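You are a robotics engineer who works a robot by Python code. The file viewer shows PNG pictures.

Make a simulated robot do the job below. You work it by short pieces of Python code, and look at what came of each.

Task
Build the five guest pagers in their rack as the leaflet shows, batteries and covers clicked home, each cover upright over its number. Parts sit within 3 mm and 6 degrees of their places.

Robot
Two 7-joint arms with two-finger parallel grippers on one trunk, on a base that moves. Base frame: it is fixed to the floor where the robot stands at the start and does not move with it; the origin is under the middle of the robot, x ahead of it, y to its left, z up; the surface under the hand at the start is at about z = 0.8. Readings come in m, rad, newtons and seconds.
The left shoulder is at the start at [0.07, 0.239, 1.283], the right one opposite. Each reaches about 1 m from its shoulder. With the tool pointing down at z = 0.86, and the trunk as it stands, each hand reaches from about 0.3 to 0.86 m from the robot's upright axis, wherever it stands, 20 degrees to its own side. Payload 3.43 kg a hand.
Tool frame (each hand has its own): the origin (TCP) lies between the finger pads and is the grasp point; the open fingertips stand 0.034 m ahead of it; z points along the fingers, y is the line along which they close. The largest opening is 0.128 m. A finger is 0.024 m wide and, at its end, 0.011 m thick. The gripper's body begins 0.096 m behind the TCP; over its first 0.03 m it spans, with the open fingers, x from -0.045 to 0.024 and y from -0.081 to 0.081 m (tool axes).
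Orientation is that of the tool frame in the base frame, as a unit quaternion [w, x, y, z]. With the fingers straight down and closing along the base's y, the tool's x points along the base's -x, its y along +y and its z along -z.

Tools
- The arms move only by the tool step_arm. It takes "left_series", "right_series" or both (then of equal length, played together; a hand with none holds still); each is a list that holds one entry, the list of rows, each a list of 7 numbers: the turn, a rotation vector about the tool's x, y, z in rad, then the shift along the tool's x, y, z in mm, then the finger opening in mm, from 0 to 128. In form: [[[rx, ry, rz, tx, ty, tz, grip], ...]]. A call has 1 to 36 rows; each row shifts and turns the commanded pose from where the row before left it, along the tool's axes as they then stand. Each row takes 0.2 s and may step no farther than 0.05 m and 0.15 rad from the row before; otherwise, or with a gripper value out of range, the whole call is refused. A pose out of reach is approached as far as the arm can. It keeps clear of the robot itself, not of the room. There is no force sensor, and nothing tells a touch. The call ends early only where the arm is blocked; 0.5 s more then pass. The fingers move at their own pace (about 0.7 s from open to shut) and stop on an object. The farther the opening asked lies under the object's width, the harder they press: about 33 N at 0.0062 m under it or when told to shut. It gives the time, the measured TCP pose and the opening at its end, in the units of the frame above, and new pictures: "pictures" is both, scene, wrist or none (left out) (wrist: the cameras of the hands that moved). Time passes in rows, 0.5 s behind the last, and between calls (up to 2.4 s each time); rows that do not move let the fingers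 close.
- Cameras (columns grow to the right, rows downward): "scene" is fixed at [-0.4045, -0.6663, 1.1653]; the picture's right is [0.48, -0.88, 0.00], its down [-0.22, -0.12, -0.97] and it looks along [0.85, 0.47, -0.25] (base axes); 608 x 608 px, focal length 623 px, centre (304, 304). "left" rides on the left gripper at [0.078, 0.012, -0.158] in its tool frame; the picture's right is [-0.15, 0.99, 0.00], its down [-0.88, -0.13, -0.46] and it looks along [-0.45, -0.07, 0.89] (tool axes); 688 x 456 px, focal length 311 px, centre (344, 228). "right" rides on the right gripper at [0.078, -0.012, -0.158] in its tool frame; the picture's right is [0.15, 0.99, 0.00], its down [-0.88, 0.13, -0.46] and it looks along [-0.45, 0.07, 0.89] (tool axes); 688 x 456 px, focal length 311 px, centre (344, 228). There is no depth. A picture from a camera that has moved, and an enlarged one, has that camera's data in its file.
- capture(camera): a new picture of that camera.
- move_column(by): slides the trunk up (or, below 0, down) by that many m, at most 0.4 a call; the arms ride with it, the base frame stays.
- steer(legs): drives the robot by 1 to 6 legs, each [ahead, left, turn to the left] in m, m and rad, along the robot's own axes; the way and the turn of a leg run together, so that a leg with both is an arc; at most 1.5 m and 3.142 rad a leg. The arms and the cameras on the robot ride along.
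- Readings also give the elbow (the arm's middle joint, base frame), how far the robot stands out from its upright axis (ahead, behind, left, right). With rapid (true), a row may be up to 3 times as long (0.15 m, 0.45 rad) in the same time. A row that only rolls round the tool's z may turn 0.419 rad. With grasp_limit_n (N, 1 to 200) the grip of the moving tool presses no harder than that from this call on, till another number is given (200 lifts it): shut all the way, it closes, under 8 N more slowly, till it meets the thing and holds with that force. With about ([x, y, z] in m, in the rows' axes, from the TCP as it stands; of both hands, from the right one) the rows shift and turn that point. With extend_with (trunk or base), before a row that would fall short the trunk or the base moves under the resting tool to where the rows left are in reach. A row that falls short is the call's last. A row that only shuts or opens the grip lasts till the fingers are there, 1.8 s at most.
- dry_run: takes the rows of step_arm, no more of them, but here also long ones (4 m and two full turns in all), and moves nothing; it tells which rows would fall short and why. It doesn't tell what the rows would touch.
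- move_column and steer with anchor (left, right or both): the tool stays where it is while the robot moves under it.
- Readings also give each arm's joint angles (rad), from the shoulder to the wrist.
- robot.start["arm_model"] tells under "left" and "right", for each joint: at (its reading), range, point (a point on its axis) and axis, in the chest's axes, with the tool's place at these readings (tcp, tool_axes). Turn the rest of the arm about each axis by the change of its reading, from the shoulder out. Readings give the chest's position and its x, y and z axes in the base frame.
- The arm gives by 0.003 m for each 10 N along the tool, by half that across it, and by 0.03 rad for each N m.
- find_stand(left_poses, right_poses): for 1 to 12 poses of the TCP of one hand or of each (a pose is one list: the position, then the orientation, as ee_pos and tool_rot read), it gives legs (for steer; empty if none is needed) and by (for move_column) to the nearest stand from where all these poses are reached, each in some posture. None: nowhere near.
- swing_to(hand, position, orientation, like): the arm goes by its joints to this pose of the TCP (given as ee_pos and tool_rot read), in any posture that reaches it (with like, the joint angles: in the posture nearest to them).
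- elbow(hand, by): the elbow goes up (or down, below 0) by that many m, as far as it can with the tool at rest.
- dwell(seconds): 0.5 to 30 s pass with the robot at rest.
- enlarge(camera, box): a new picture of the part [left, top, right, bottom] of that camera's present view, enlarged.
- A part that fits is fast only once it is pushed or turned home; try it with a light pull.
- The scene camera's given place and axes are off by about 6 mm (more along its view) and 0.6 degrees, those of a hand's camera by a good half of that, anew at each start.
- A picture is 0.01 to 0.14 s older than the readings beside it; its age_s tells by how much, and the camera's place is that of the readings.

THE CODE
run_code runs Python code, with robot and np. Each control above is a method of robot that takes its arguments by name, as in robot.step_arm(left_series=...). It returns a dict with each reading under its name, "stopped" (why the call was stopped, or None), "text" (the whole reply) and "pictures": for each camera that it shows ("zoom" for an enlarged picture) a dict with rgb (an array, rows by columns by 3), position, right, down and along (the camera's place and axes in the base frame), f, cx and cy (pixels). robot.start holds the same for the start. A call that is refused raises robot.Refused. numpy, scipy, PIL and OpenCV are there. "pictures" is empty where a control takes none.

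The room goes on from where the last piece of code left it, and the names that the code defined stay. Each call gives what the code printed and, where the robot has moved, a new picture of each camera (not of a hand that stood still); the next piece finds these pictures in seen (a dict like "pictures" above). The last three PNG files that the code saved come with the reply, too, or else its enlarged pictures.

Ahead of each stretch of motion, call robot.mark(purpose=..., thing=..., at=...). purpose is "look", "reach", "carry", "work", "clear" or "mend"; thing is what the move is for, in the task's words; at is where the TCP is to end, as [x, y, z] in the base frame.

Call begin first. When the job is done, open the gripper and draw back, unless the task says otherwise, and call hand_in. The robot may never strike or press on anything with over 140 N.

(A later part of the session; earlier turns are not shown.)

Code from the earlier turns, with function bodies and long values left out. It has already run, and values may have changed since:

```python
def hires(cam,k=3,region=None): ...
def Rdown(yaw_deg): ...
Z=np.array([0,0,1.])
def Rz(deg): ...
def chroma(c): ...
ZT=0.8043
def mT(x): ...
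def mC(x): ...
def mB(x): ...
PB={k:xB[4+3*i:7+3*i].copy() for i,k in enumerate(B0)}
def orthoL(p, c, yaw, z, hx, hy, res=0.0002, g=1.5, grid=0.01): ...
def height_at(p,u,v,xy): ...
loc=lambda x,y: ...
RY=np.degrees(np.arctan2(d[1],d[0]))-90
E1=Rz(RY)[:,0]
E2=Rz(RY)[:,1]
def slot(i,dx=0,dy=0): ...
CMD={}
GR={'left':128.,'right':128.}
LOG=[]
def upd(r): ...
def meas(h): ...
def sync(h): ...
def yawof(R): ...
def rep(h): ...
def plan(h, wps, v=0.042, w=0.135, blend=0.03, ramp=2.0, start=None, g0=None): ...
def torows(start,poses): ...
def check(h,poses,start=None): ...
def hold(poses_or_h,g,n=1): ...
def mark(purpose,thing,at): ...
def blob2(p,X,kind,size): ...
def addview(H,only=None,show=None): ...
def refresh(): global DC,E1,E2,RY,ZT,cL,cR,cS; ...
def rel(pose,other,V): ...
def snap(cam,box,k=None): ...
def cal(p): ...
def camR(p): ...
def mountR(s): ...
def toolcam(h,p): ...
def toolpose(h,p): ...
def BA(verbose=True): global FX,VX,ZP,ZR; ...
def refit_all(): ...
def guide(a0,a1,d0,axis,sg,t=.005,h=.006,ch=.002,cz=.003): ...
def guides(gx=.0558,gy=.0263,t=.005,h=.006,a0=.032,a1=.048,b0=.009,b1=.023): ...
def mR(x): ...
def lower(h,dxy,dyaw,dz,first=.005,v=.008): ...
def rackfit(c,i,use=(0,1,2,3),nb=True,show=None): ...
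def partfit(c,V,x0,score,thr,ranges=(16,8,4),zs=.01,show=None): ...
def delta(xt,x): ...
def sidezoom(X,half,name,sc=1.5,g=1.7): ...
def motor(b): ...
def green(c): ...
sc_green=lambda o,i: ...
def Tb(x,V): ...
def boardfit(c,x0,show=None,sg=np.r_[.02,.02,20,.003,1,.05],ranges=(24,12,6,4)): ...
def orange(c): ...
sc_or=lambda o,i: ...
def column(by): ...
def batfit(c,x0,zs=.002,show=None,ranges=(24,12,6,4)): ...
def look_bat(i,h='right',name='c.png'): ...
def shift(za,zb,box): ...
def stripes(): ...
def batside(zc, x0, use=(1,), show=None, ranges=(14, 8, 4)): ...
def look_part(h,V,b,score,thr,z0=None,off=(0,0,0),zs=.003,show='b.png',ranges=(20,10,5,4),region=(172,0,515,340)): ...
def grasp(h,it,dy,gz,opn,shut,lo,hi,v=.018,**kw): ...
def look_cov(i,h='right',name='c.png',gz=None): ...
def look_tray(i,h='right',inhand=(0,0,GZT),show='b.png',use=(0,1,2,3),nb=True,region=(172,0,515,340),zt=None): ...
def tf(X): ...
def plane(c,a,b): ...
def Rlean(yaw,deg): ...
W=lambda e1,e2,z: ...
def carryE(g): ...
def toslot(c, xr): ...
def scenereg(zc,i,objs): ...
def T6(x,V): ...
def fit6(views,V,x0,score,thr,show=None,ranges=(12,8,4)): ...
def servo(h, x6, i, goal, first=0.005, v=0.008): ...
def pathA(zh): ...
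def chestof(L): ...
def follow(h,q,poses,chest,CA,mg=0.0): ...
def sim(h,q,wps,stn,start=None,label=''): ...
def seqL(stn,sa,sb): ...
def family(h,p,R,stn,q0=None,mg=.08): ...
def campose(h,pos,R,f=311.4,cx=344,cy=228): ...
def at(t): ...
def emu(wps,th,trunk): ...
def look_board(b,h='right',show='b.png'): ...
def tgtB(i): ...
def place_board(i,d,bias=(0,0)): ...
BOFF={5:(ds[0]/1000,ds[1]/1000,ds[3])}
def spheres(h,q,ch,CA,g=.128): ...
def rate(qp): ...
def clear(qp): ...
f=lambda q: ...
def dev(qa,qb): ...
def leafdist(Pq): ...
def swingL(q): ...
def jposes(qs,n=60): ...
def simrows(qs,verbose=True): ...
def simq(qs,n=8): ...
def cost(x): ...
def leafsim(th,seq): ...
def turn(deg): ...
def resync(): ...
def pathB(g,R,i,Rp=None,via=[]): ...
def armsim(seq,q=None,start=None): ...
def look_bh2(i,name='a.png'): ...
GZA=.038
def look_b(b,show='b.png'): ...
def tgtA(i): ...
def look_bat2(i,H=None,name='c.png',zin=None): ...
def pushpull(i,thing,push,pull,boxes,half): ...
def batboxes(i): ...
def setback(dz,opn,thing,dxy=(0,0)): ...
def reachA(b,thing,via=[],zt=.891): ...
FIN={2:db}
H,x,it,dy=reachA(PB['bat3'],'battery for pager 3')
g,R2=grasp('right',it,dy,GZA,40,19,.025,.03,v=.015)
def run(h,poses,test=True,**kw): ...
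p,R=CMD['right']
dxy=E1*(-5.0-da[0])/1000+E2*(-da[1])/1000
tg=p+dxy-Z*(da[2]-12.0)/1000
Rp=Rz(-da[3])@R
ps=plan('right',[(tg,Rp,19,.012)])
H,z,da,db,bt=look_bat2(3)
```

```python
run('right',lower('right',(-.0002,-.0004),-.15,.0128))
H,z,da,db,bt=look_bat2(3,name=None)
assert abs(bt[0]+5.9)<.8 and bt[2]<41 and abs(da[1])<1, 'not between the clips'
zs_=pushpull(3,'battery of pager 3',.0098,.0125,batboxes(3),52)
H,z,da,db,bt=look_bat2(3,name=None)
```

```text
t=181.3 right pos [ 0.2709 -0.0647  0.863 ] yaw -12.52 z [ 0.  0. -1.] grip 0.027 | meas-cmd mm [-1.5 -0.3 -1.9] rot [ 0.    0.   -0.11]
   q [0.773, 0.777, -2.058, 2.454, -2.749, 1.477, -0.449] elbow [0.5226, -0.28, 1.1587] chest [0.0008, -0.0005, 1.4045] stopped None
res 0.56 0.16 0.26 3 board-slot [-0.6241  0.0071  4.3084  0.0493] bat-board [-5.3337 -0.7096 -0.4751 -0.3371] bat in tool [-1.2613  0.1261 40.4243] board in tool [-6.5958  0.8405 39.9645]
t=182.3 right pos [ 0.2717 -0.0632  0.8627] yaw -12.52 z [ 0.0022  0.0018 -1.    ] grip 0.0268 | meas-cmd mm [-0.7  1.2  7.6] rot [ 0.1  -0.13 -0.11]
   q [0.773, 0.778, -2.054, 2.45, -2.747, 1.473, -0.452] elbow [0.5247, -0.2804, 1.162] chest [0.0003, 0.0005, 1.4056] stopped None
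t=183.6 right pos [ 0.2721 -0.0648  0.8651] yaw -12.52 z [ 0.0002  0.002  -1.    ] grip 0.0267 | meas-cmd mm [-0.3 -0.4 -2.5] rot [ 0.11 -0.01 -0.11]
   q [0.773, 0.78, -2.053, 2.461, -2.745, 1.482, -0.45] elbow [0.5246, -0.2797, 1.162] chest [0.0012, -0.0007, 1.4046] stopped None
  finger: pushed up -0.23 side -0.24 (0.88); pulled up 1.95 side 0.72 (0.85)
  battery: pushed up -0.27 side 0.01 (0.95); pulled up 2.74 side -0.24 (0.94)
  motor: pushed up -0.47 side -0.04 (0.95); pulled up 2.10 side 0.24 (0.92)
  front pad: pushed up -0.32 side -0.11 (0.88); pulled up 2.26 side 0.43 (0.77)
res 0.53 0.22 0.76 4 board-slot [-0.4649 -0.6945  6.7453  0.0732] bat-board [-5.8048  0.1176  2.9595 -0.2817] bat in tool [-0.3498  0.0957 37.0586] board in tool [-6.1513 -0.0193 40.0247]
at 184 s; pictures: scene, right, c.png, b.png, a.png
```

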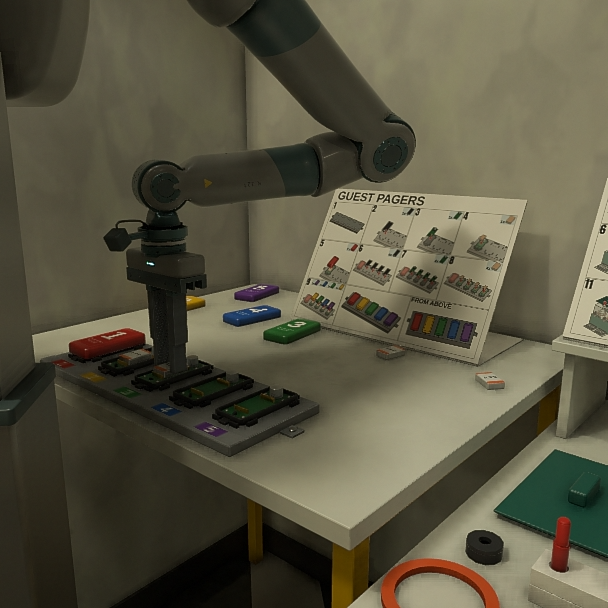

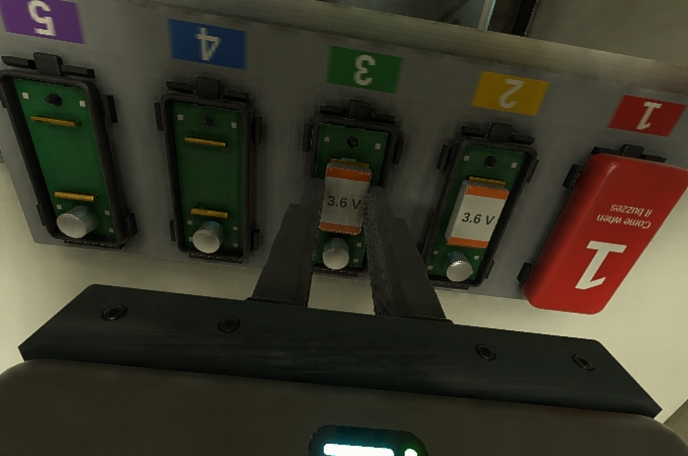

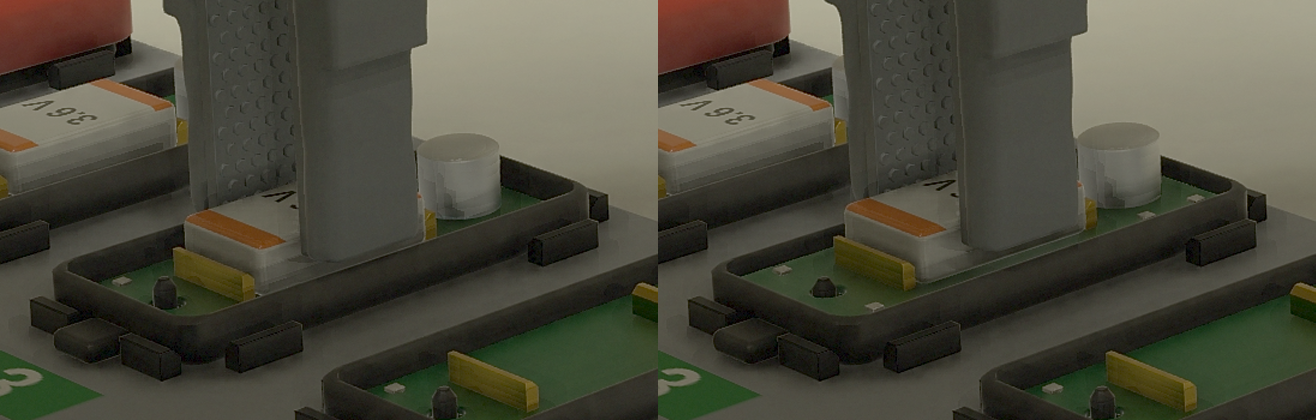

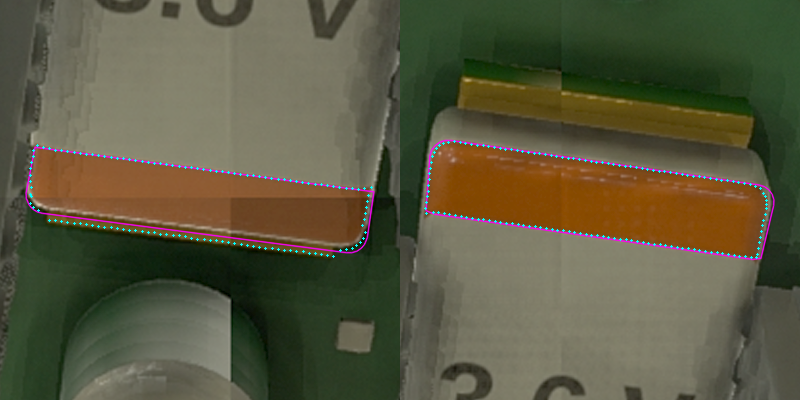

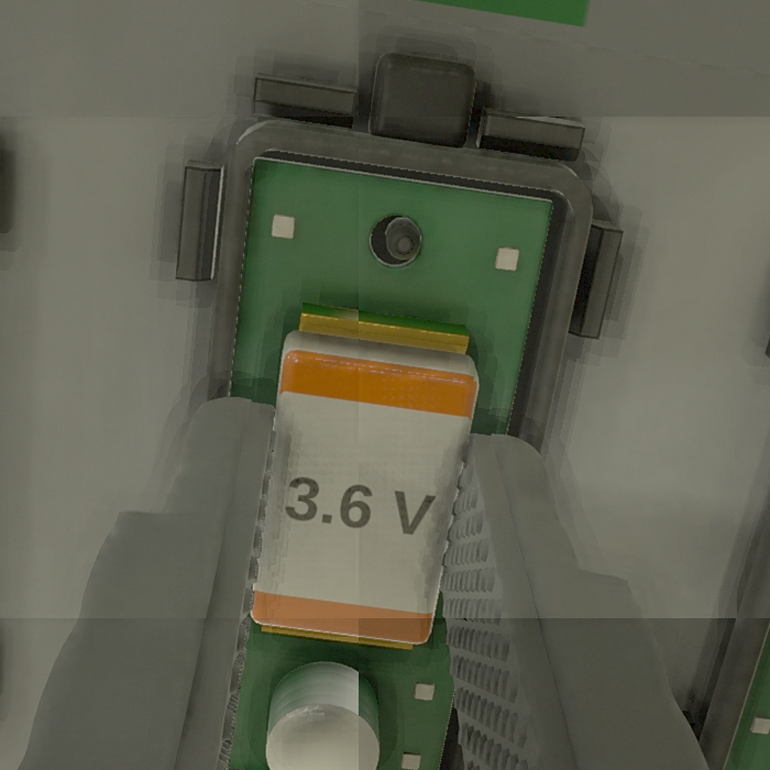

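```python
p,R=CMD['right']; q=p-Z*.0035+E2*.0012
out=plan('right',[(np.r_[q[:2],.880],R,36,.02),(np.array([.33,-.055,.897]),Rdown(-6),40),(np.array([.45,-.03,.905]),Rdown(5),40)],blend=.008,start=(q,R))
armsim([('out',out)]); print(check('right',out))
setback(.0035,36,'battery of pager 3',(0,.0012))
H,z,da,db,bt=look_bat2(3,name=None); FIN[3]=db
mark('reach','battery for pager 4',np.r_[PB['bat4'][:2],ZT+GZA]); run('right',out)
r=turn(-33); H=hires('right',4,[172,0,515,340]); print(CMD['right'][0],yawof(CMD['right'][1])); resync(); print(CMD['right'][0],yawof(CMD['right'][1]))
```

```text
out err 0 forearm, body, wrist, camera to leaflet; back; wall [0.21  0.234 0.265 0.361 0.371 0.302] q [ 1.21  0.94 -2.04  2.25 -2.26  1.16 -1.14]
every row is in reach
t=184.4 right pos [ 0.2726 -0.0637  0.8631] yaw -12.52 z [ 0.002  -0.0002 -1.    ] grip 0.0267 | meas-cmd mm [-0.1 -0.4 -1. ] rot [-0.01 -0.11 -0.11]
   q [0.771, 0.777, -2.051, 2.452, -2.745, 1.478, -0.452] elbow [0.5221, -0.2797, 1.1611] chest [0.0012, -0.0007, 1.4047] stopped None
t=185.2 right pos [ 0.271  -0.0627  0.8617] yaw -12.52 z [ 0.  0. -1.] grip 0.0361 | meas-cmd mm [-1.7  0.6 -2.4] rot [ 0.    0.   -0.11]
   q [0.77, 0.777, -2.051, 2.449, -2.747, 1.477, -0.452] elbow [0.5206, -0.2794, 1.1601] chest [0.0012, -0.0008, 1.4047] stopped None
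res 0.52 0.23 0.75 6 board-slot [-0.0277  0.6255  3.828  -0.0037] bat-board [-6.1509  0.0549  3.5285 -0.1589] bat in tool [-0.6022  0.2739 35.5856] board in tool [-6.7466  0.2304 39.1257]
t=187.0 right pos [ 0.4487 -0.0309  0.9021] yaw 4.81 z [-0.006  -0.0003 -1.    ] grip 0.0398 | meas-cmd mm [-1.3 -0.9 -2.9] rot [-0.01  0.34 -0.19]
   q [1.201, 0.941, -2.047, 2.258, -2.279, 1.164, -1.124] elbow [0.5815, -0.3002, 1.2895] chest [0.0023, -0.001, 1.4042] stopped None
[-0.0024, 0.0018, -0.006] None
t=189.1 right pos [ 0.3598 -0.2706  0.9024] yaw -28.24 z [-0.0044 -0.001  -1.    ] grip 0.0398 | meas-cmd mm [ 3.5 -1.9 -2.6] rot [-0.05  0.25  0.11]
   q [1.201, 0.939, -2.047, 2.26, -2.283, 1.166, -1.121] elbow [0.3212, -0.5655, 1.2908] chest [0.0025, -0.0002, 1.4052] stopped None
[ 0.3563 -0.2687  0.905 ] -28.34614367661392
[ 0.3603 -0.2698  0.9017] -28.03948897789541
at 189 s; pictures: scene, right, left, b.png, a.png
```

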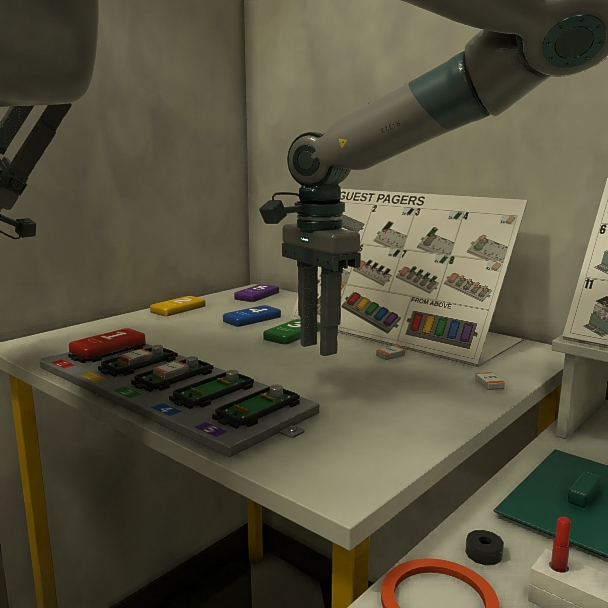

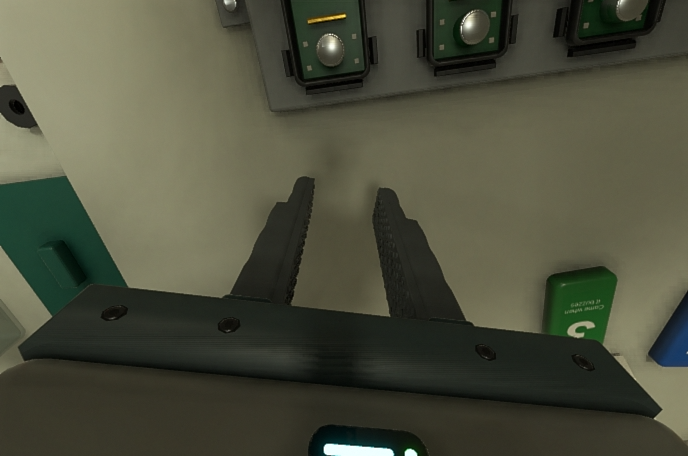

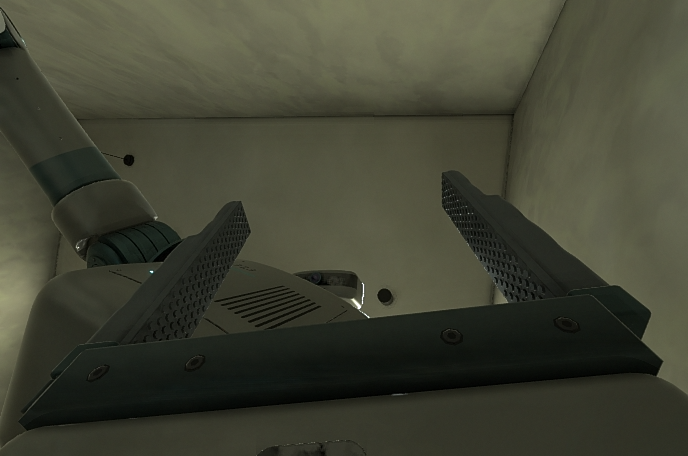

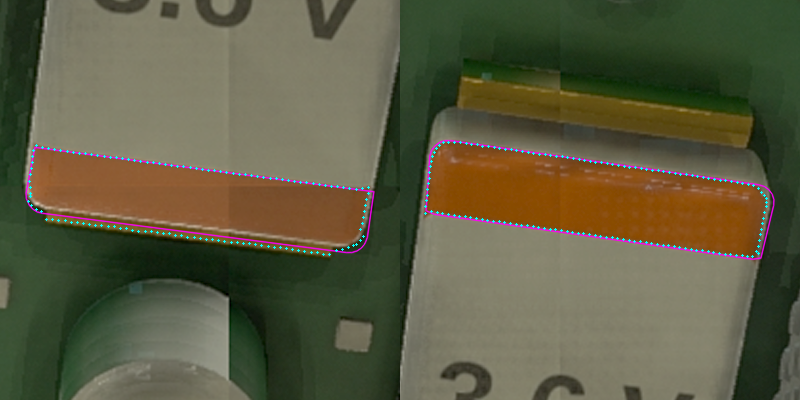

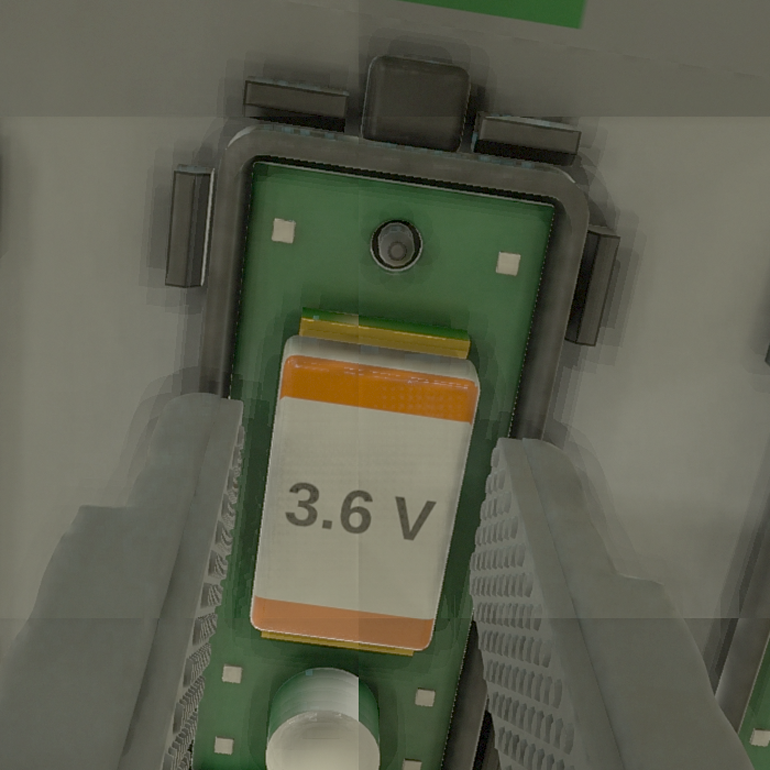

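```python
b=PB['bat4']; Rb=Rdown(b[2]); g=np.r_[b[:2],ZT+GZA]
go=plan('right',[(g+Z*.040,Rb,40),(g+Z*.022,Rb,40,.02)],blend=.02); dn=plan('right',[(g,Rb,40,.015)],start=go[-1][:2])
tg=tgtA(4); Rp=Rdown(RY+BOFF[4][2]); cy=plan('right',[(np.r_[g[:2],.885]-E1*.01,Rb,19,.025),(np.r_[tg[:2],.893],Rp,19),(tg,Rp,19,.015)],blend=.02,start=(g,Rb))
b5=PB['bat5']; g5=np.r_[b5[:2],ZT+GZA]; R5=Rdown(b5[2])
go5=plan('right',[(np.r_[tg[:2],.891],Rp,36,.025),(np.r_[g5[:2],.886],R5,40),(g5,R5,40,.02)],blend=.02,start=(tg,Rp))
t5=tgtA(5); cy5=plan('right',[(np.r_[g5[:2],.888],R5,19,.025),(np.r_[t5[:2],.888],Rp,19),(t5,Rp,19,.015)],blend=.02,start=(g5,R5))
armsim([('go',go),('dn',dn),('carry',cy),('go5',go5),('carry5',cy5)])
run('right',go); H,x,it,dy=look_b(b)
```

```text
go err 0 forearm, body, wrist, camera to leaflet; back; wall [0.133 0.062 0.091 0.193 0.197 0.55 ] q [ 1.28  0.74 -1.99  1.56 -1.82  0.97 -1.73]
  dn err 0 forearm, body, wrist, camera to leaflet; back; wall [0.122 0.051 0.08  0.183 0.197 0.55 ] q [ 1.24  0.72 -1.99  1.51 -1.83  0.93 -1.74]
  carry err 0 forearm, body, wrist, camera to leaflet; back; wall [0.128 0.057 0.086 0.188 0.199 0.475] q [ 1.02  0.6  -2.13  2.37 -2.52  1.39 -0.92]
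  go5 err 22 forearm, body, wrist, camera to leaflet; back; wall [0.155 0.07  0.1   0.193 0.192 0.475] q [ 1.51  0.89 -2.55  1.57 -1.75  0.55 -2.98]
  carry5 err 22 forearm, body, wrist, camera to leaflet; back; wall [0.159 0.073 0.104 0.197 0.192 0.564] q [ 1.05  0.85 -2.24  2.43 -2.65  1.28 -1.03]
t=191.2 right pos [ 0.5713 -0.303   0.8631] yaw -27.07 z [-0.0048 -0.003  -1.    ] grip 0.0398 | meas-cmd mm [ 0.5  0.5 -0.1] rot [-0.17  0.28  0.  ]
   q [1.276, 0.747, -1.981, 1.58, -1.838, 0.979, -1.707] elbow [0.3843, -0.5101, 1.2942] chest [0.0029, -0.0005, 1.4047] stopped None
batfit [  0.5725  -0.3037 -27.3751   0.8002] res 0.29 | hull [  0.5716  -0.3035 -27.4729   0.8027] res 0.35 | in tool [ 1.0701 -0.4545 59.4259] -0.29
at 191 s; pictures: scene, right, b.png
```

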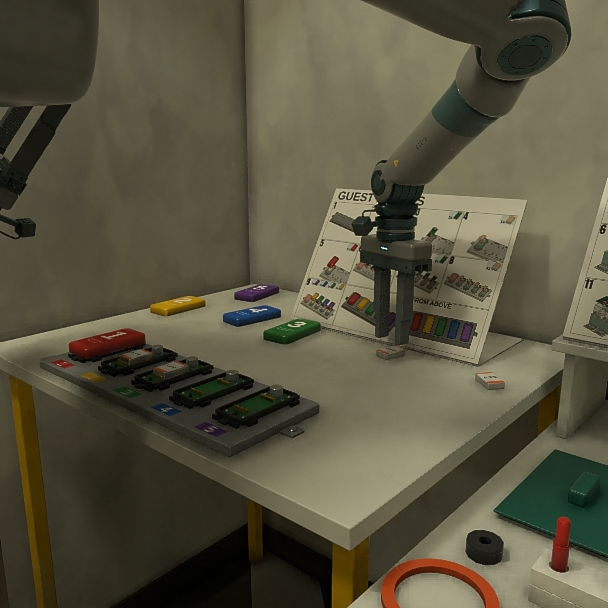

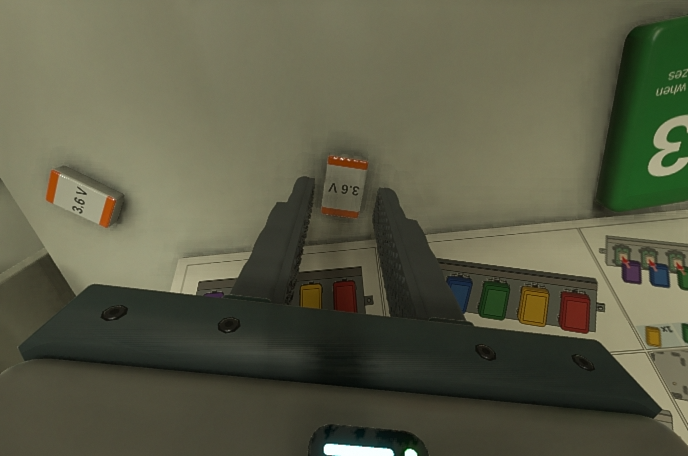

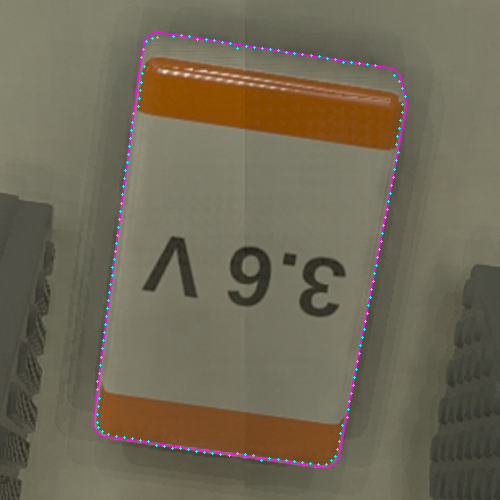

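```python
it[2]=.0595
g,R2=grasp('right',it,dy,GZA,40,19,.025,.03,v=.015)
tg=tgtA(4)+E2*.0003; Rp=Rdown(RY+BOFF[4][2])
mark('carry','battery for pager 4',tg-Z*.014)
run('right',plan('right',[(np.r_[g[:2],.885]-E1*.006,R2,19,.025),(np.r_[tg[:2],.893],Rp,19),(tg,Rp,19,.015)],blend=.02))
H,z,da,db,bt=look_bat2(4)
```

```text
t=193.5 right pos [ 0.569  -0.3044  0.8413] yaw -27.66 z [-0.0044 -0.001  -1.    ] grip 0.0269 | meas-cmd mm [-0.6 -1.  -0.4] rot [-0.06  0.25 -0.29]
   q [1.239, 0.731, -1.981, 1.539, -1.85, 0.949, -1.709] elbow [0.3854, -0.5034, 1.2815] chest [0.003, -0.0003, 1.4047] stopped None
t=196.4 right pos [ 0.2531 -0.152   0.8779] yaw -12.52 z [-0.004   0.0004 -1.    ] grip 0.0269 | meas-cmd mm [0.2 0.9 1.1] rot [ 0.02  0.23 -0.04]
   q [1.009, 0.597, -2.108, 2.388, -2.519, 1.417, -0.916] elbow [0.3764, -0.4581, 1.1919] chest [0.0025, -0.0022, 1.4037] stopped None
res 0.65 0.19 0.29 2 board-slot [-0.5302 -0.4478  5.0048 -0.2314] bat-board [-3.4409  1.4062 13.955  -0.2241] bat in tool [-2.1449  0.1797 40.925 ] board in tool [-5.6337 -1.2058 54.8701]
at 196 s; pictures: scene, right, b.png, c.png, a.png
```

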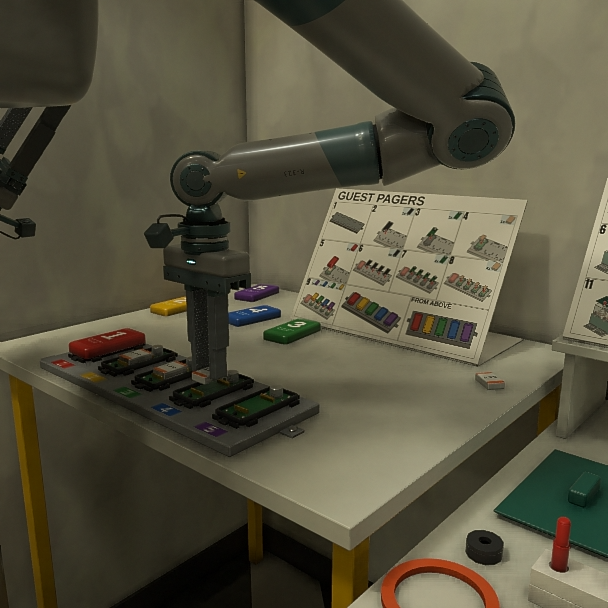

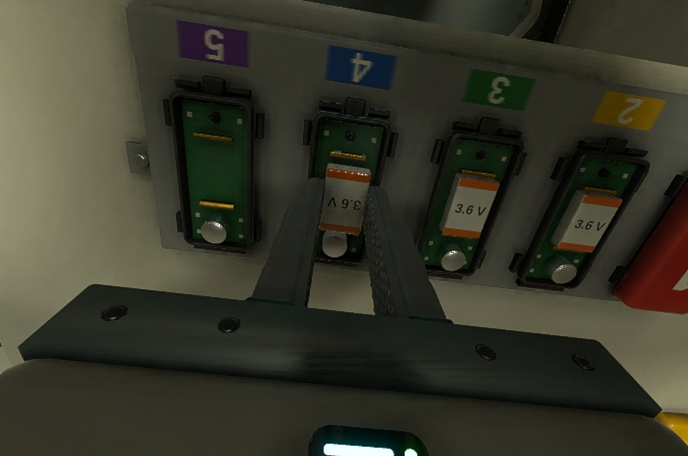

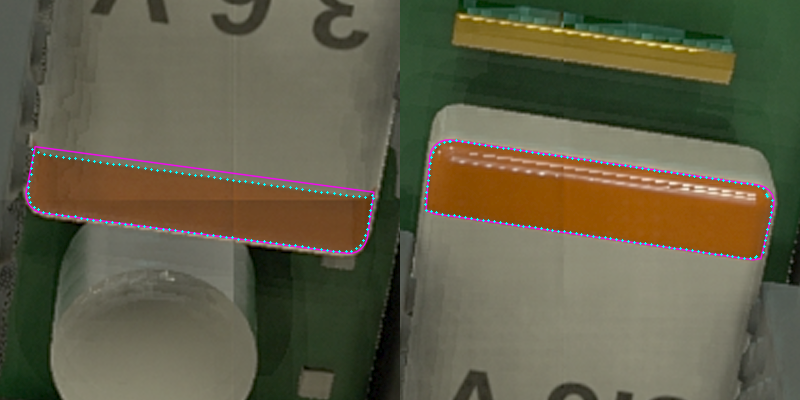

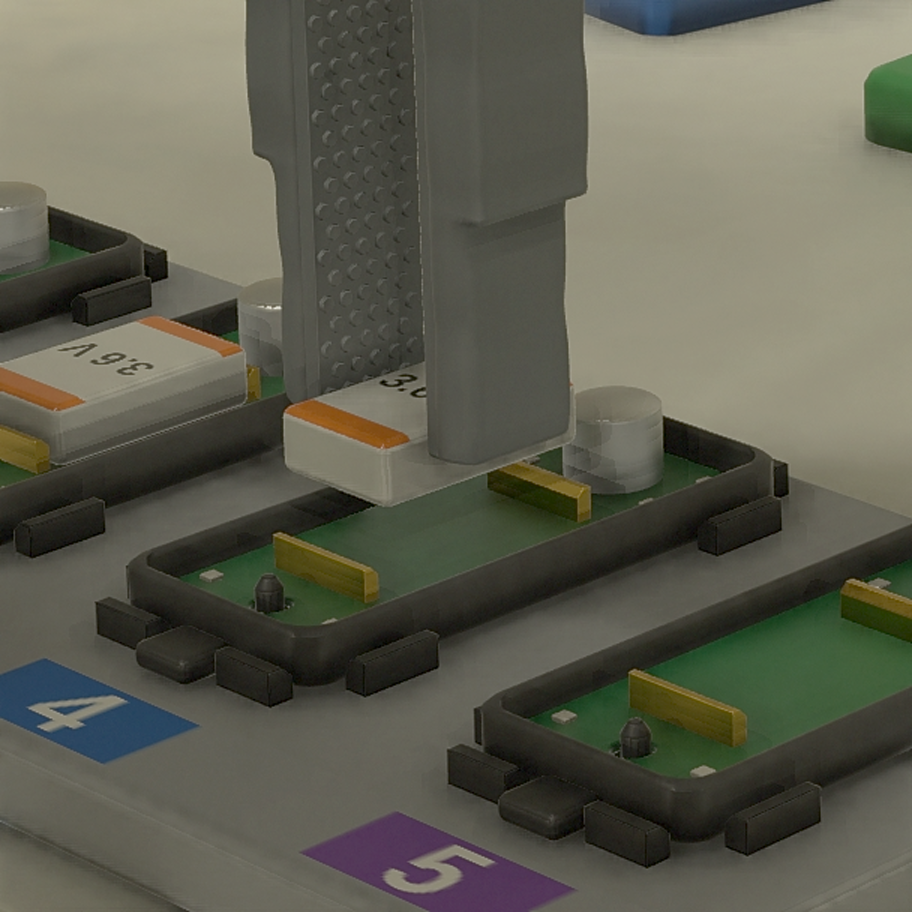

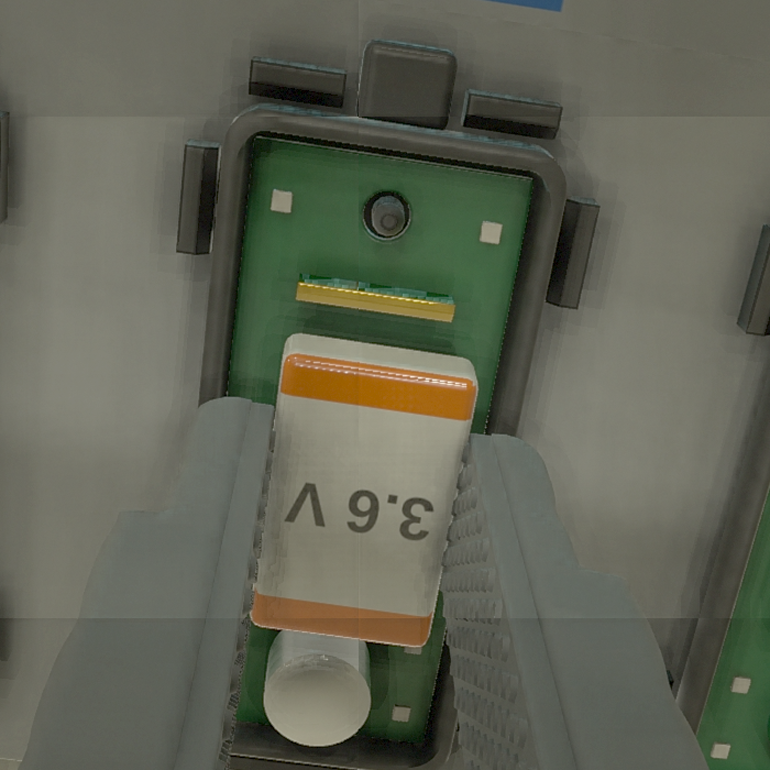

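```python
run('right',lower('right',(-.0012,-.0013),.2,.0150))
H,z,da,db,bt=look_bat2(4,name=None)
assert abs(bt[0]+6.6)<.9 and bt[2]<41 and abs(da[1])<1, 'not between the clips'
zs_=pushpull(4,'battery of pager 4',.0098,.0125,batboxes(4),56)
H,z,da,db,bt=look_bat2(4,name=None)
```

```text
t=197.6 right pos [ 0.2515 -0.1532  0.8638] yaw -12.52 z [-0.004   0.0004 -1.    ] grip 0.0269 | meas-cmd mm [0.  0.7 2. ] rot [ 0.02  0.23 -0.24]
   q [0.986, 0.6, -2.119, 2.354, -2.546, 1.393, -0.929] elbow [0.3716, -0.4592, 1.1871] chest [0.0024, -0.002, 1.4037] stopped None
res 0.52 0.20 0.22 3 board-slot [-0.1054 -0.4696  4.2791 -0.2597] bat-board [-5.0265 -0.8464 -1.011  -0.2076] bat in tool [-2.2494  0.1996 41.2337] board in tool [-7.269   1.0616 40.2019]
t=198.8 right pos [ 0.2517 -0.153   0.8629] yaw -12.52 z [-0.002   0.0002 -1.    ] grip 0.0269 | meas-cmd mm [ 0.2  0.9 10.9] rot [ 0.01  0.11 -0.24]
   q [0.984, 0.599, -2.117, 2.349, -2.548, 1.393, -0.93] elbow [0.3671, -0.4563, 1.1832] chest [0.0006, 0.0002, 1.4033] stopped None
t=200.2 right pos [ 0.2514 -0.1523  0.8645] yaw -12.63 z [-0.0038  0.0024 -1.    ] grip 0.0269 | meas-cmd mm [-0.1  1.6 -0. ] rot [ 0.14  0.22 -0.36]
   q [0.986, 0.6, -2.115, 2.358, -2.543, 1.398, -0.929] elbow [0.3691, -0.4574, 1.1873] chest [0.0011, -0.0002, 1.4024] stopped None
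  finger: pushed up -0.06 side -0.66 (0.95); pulled up 1.71 side -0.19 (0.93)
  battery: pushed up -0.27 side -0.26 (0.96); pulled up 2.24 side -1.37 (0.98)
  motor: pushed up -0.30 side -0.06 (0.97); pulled up 1.37 side 0.22 (0.96)
  front pad: pushed up -0.18 side -0.09 (0.94); pulled up 1.74 side 0.18 (0.93)
res 0.71 0.24 0.74 3 board-slot [-0.457  -1.0476  6.4381 -0.2264] bat-board [-5.6123 -0.1628  2.5012 -0.1376] bat in tool [-1.1266 -0.2173 37.5659] board in tool [-6.7431 -0.0362 40.0563]
at 200 s; pictures: scene, right, c.png, b.png, a.png
```

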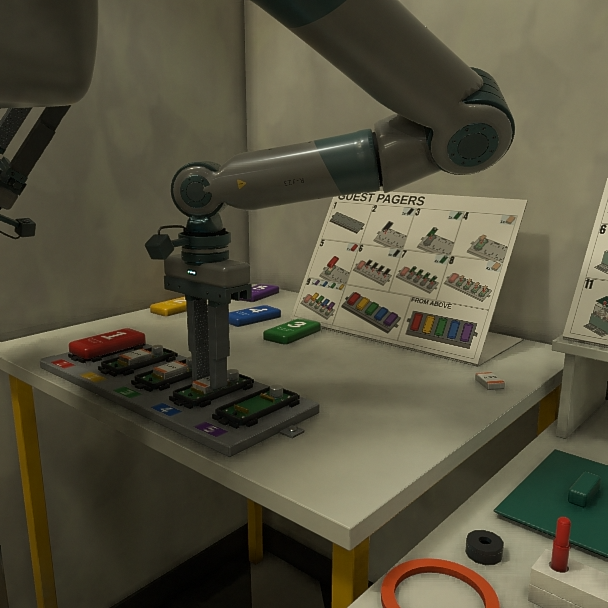

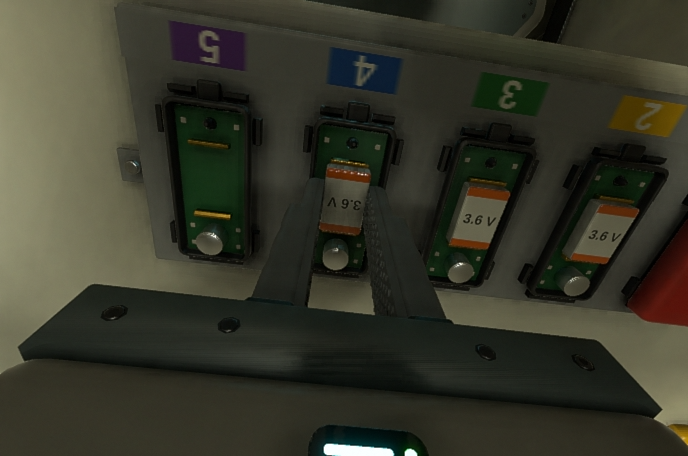

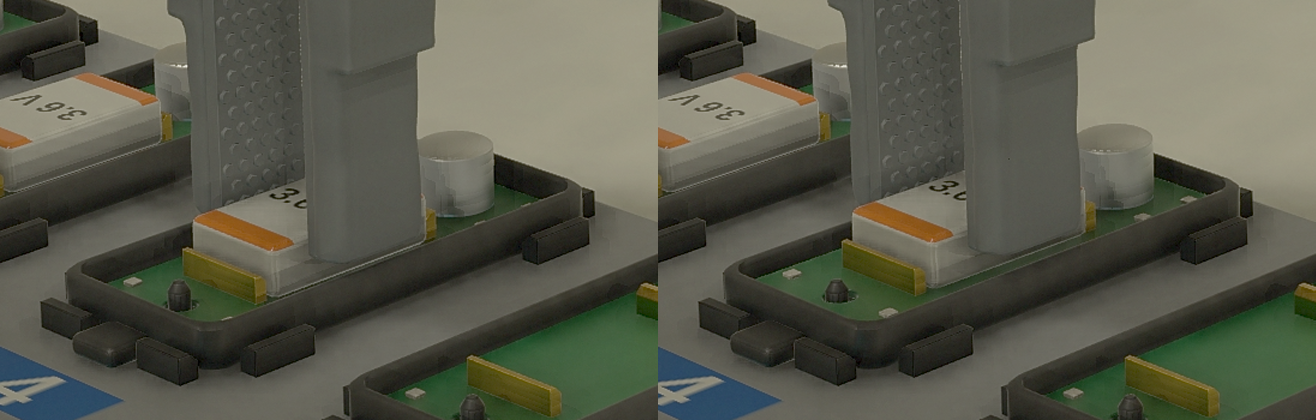

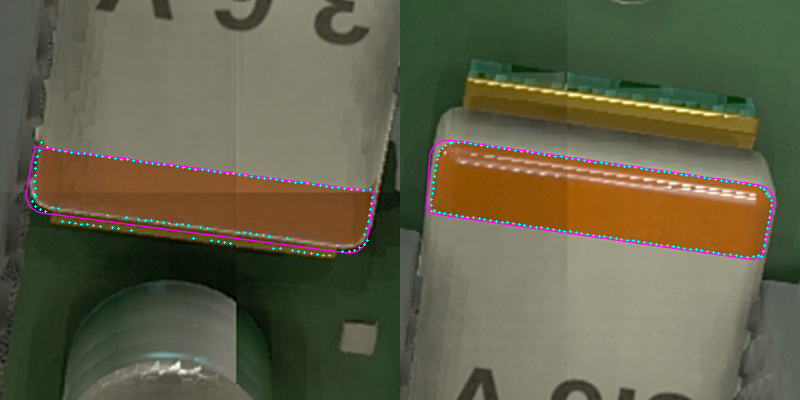

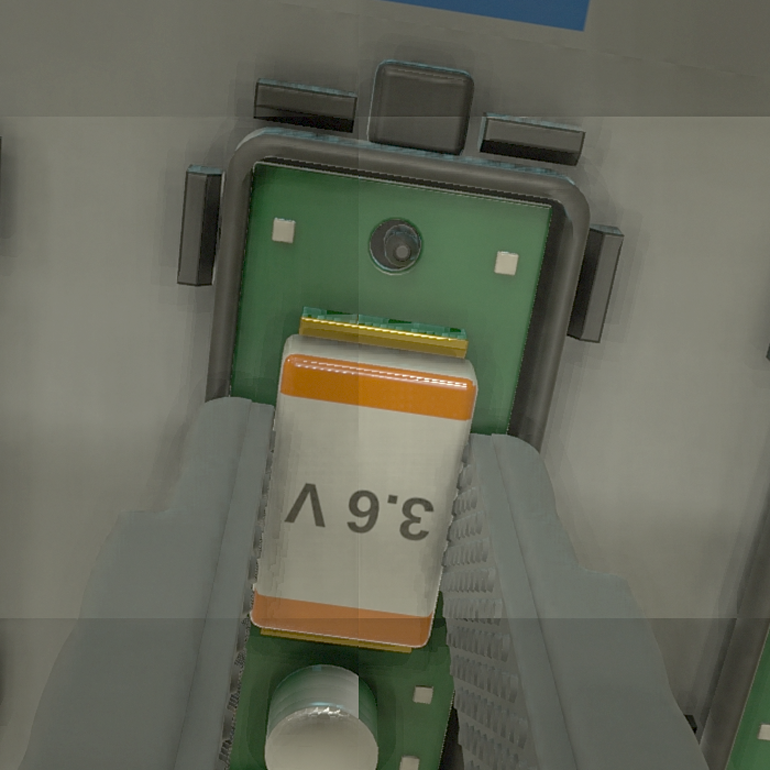

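```python
setback(.0028,36,'battery of pager 4',(0,.0007))
H,z,da,db,bt=look_bat2(4,name=None); FIN[4]=db
p,R=CMD['right']; b5=PB['bat5']; g5=np.r_[b5[:2],ZT+GZA]
for yw in (b5[2],b5[2]-8,b5[2]-180):
    R5=Rdown(yw); go5=plan('right',[(np.r_[p[:2],.890],R,36,.025),(np.r_[g5[:2],.884],R5,40),(g5,R5,40,.02)],blend=.02)
    print(yw,len(go5),check('right',go5)); armsim([('go5',go5)])
    print(emu.__doc__) if False else None
```

```text
t=200.8 right pos [ 0.2511 -0.1533  0.8624] yaw -12.63 z [-0.0038  0.0024 -1.    ] grip 0.0269 | meas-cmd mm [-0.5 -0.1  0.7] rot [ 0.14  0.22 -0.36]
   q [0.984, 0.599, -2.115, 2.351, -2.546, 1.396, -0.929] elbow [0.3694, -0.4581, 1.1863] chest [0.001, -0.0002, 1.4025] stopped None
t=201.4 right pos [ 0.2518 -0.1519  0.8628] yaw -12.63 z [-0.0038  0.0024 -1.    ] grip 0.0359 | meas-cmd mm [0.2 1.3 1.1] rot [ 0.14  0.22 -0.36]
   q [0.983, 0.597, -2.115, 2.351, -2.548, 1.396, -0.929] elbow [0.3695, -0.4555, 1.1872] chest [0.0011, -0.0003, 1.4024] stopped None
res 0.46 0.24 0.26 6 board-slot [ 0.0596 -0.185   4.4241 -0.1875] bat-board [-4.6808  0.2172 -0.6594 -0.2231] bat in tool [-2.6142  0.1934 40.1337] board in tool [-7.2943 -0.0017 39.4622]
39.92128774105728 15 right hand would fall short: row 12, 13 (row 12: joint 3, 7 at its end (1 is at the shoulder); short by 0.014 m and 0.035 rad; another posture of the arm reaches the last pose; with extend_with the robot looks for a place from which the rows are in reach)
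  go5 err 23 forearm, body, wrist, camera to leaflet; back; wall [0.155 0.07  0.1   0.193 0.192 0.475] q [ 1.52  0.89 -2.55  1.58 -1.75  0.56 -2.98]
31.921287741057277 15 right hand would fall short: row 13 (row 13: joint 3, 7 at its end (1 is at the shoulder); short by 0.012 m and 0.017 rad; another posture of the arm reaches the last pose; with extend_with the robot looks for a place from which the rows are in reach)
  go5 err 10 forearm, body, wrist, camera to leaflet; back; wall [0.147 0.077 0.1   0.197 0.193 0.475] q [ 1.52  0.89 -2.55  1.53 -1.62  0.56 -2.98]
-140.07871225894272 22 every row is in reach
  go5 err 0 forearm, body, wrist, camera to leaflet; back; wall [0.14  0.09  0.1   0.083 0.205 0.475] q [ 1.02  1.06 -1.69  1.5  -1.83  0.96 -0.16]
at 201 s; pictures: scene, right, b.png, a.png
```

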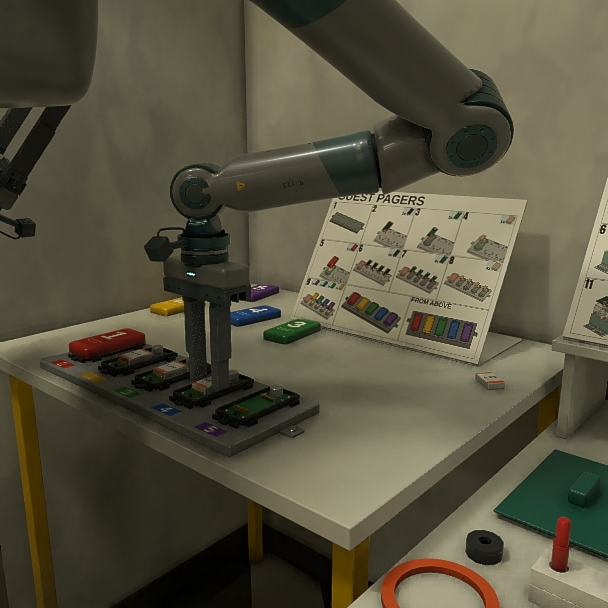

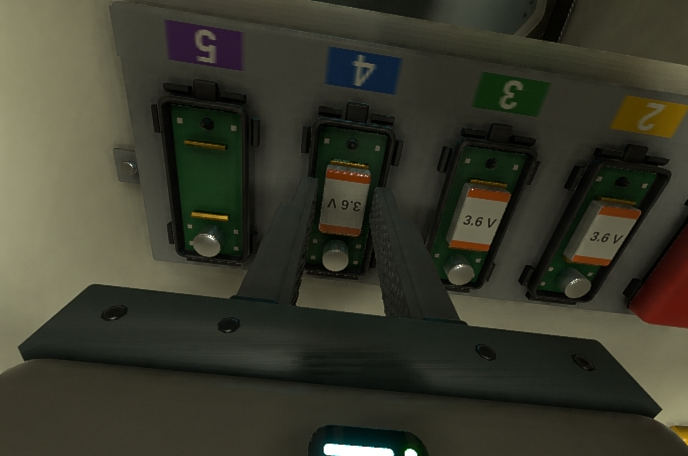

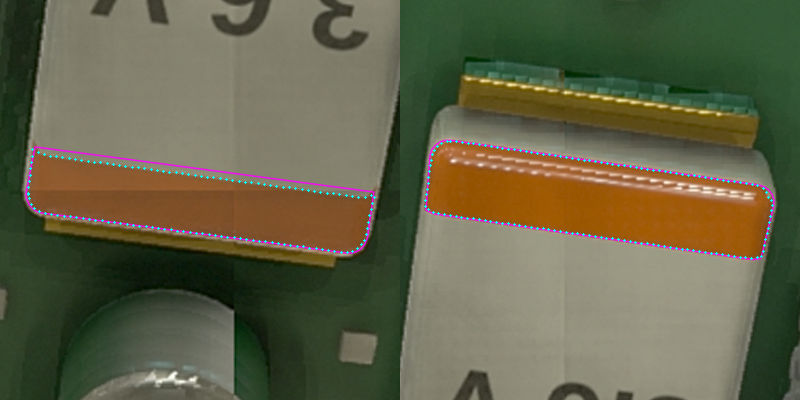

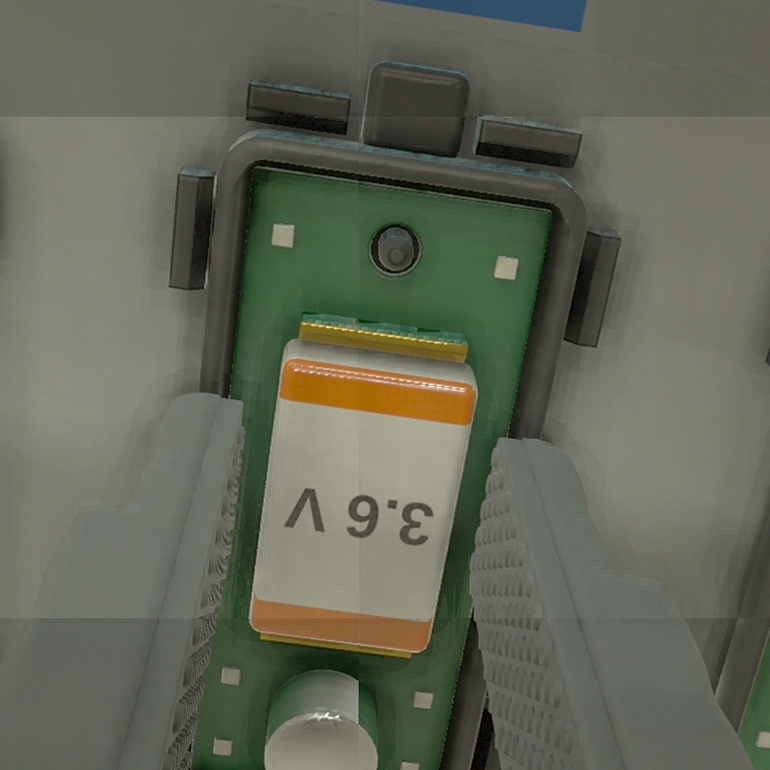

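```python
b5=PB['bat5'].copy(); b5[2]-=180; R5=Rdown(b5[2]); p,R=CMD['right']
go5=plan('right',[(np.r_[p[:2],.890],R,36,.025),(g5+Z*.042,R5,40),(g5+Z*.022,R5,40,.02)],blend=.02,w=.145)
t5=tgtA(5)+E2*.0003; Rp=Rdown(RY+BOFF[5][2])
cy5=plan('right',[(np.r_[g5[:2],.886],R5,19,.025),(np.r_[t5[:2],.887]+E1*.012,Rp,19),(t5,Rp,19,.015)],blend=.012,start=(g5,R5),w=.145)
armsim([('go5',go5),('dn',plan('right',[(g5,R5,40)],start=go5[-1][:2])),('carry',cy5)])
mark('reach','battery for pager 5',g5); run('right',go5); H,x,it,dy=look_b(b5)
```

```text
go5 err 0 forearm, body, wrist, camera to leaflet; back; wall [0.151 0.097 0.11  0.094 0.205 0.475] q [ 1.05  1.09 -1.68  1.54 -1.83  1.   -0.15]
  dn err 0 forearm, body, wrist, camera to leaflet; back; wall [0.14  0.09  0.1   0.083 0.205 0.748] q [ 1.02  1.06 -1.69  1.5  -1.83  0.96 -0.16]
  carry err 0 forearm, body, wrist, camera to leaflet; back; wall [0.145 0.093 0.104 0.087 0.205 0.563] q [ 0.96  0.89 -2.11  2.44 -2.63  1.32 -1.12]
t=205.8 right pos [ 0.516  -0.4849  0.8633] yaw -140.27 z [-0.0051  0.0024 -1.    ] grip 0.0397 | meas-cmd mm [-1.2 -1.3  0.1] rot [ 0.14  0.29 -0.19]
   q [1.045, 1.098, -1.679, 1.567, -1.841, 1.005, -0.131] elbow [0.2611, -0.6058, 1.288] chest [0.0031, -0.0017, 1.4046] stopped None
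batfit [   0.5166   -0.4856 -140.4076    0.8015] res 0.33 | hull [   0.5172   -0.4849 -140.6044    0.8033] res 0.42 | in tool [ 1.4309  1.7738 60.8453] -0.23
at 206 s; pictures: scene, right, b.png
```

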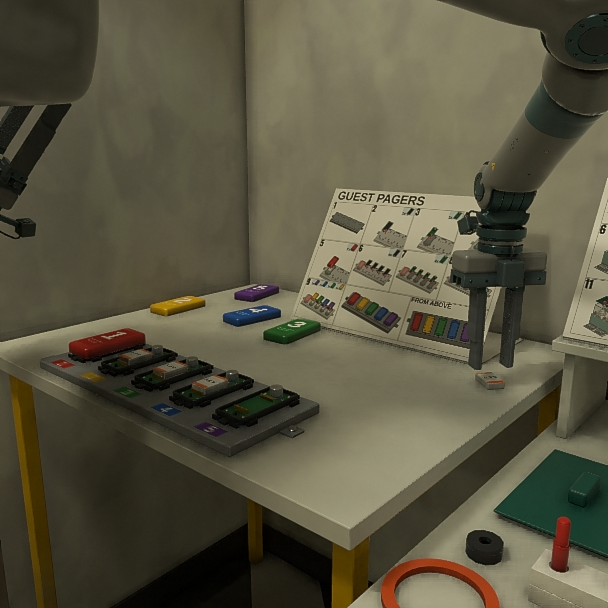

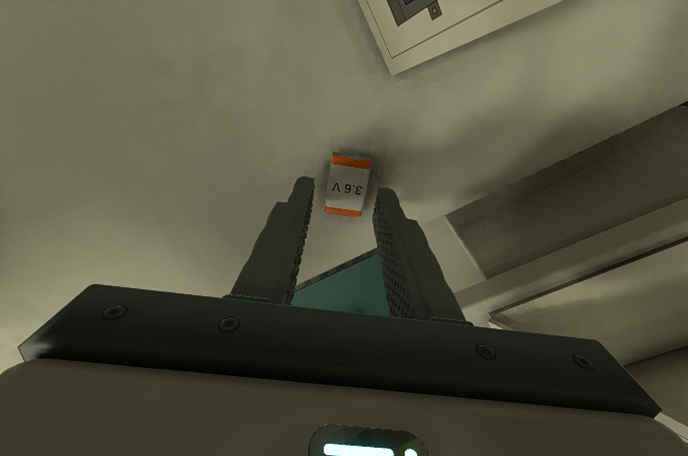

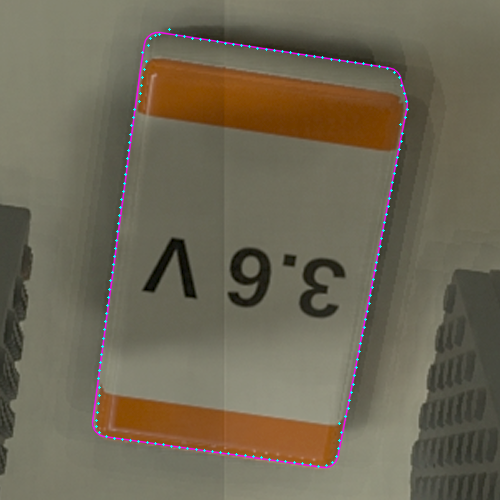

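```python
it[2]=.0604
g,R2=grasp('right',it,dy,GZA,40,19,.025,.03,v=.015)
cy5=plan('right',[(np.r_[g[:2],.886],R2,19,.025),(np.r_[t5[:2],.886]+E1*.010,Rp,19),(t5,Rp,19,.015)],blend=.012,w=.145)
mark('carry','battery for pager 5',t5-Z*.014); run('right',cy5)
H,z,da,db,bt=look_bat2(5)
```

```text
t=207.4 right pos [ 0.5188 -0.4841  0.841 ] yaw -140.23 z [-0.0032  0.0031 -1.    ] grip 0.0269 | meas-cmd mm [-0.6 -0.   0.2] rot [0.18 0.19 0.08]
   q [1.011, 1.065, -1.679, 1.506, -1.84, 0.969, -0.154] elbow [0.2689, -0.5973, 1.2778] chest [0.0032, -0.0016, 1.4046] stopped None
t=211.9 right pos [ 0.2347 -0.2398  0.8787] yaw -12.52 z [-0.002   0.0002 -1.    ] grip 0.0269 | meas-cmd mm [0.  0.1 1.9] rot [ 0.01  0.11 -0.36]
   q [0.963, 0.883, -2.128, 2.449, -2.641, 1.332, -1.096] elbow [0.3025, -0.5518, 1.2222] chest [0.0025, -0.0011, 1.4035] stopped None
res 0.84 0.22 0.26 2 board-slot [ 0.1372  0.932   4.3939 -0.1358] bat-board [-3.7193 -0.8197 14.339  -0.3009] bat in tool [-1.925   0.1833 40.7087] board in tool [-5.6582  1.027  55.0427]
at 212 s; pictures: scene, right, b.png, c.png, a.png
```

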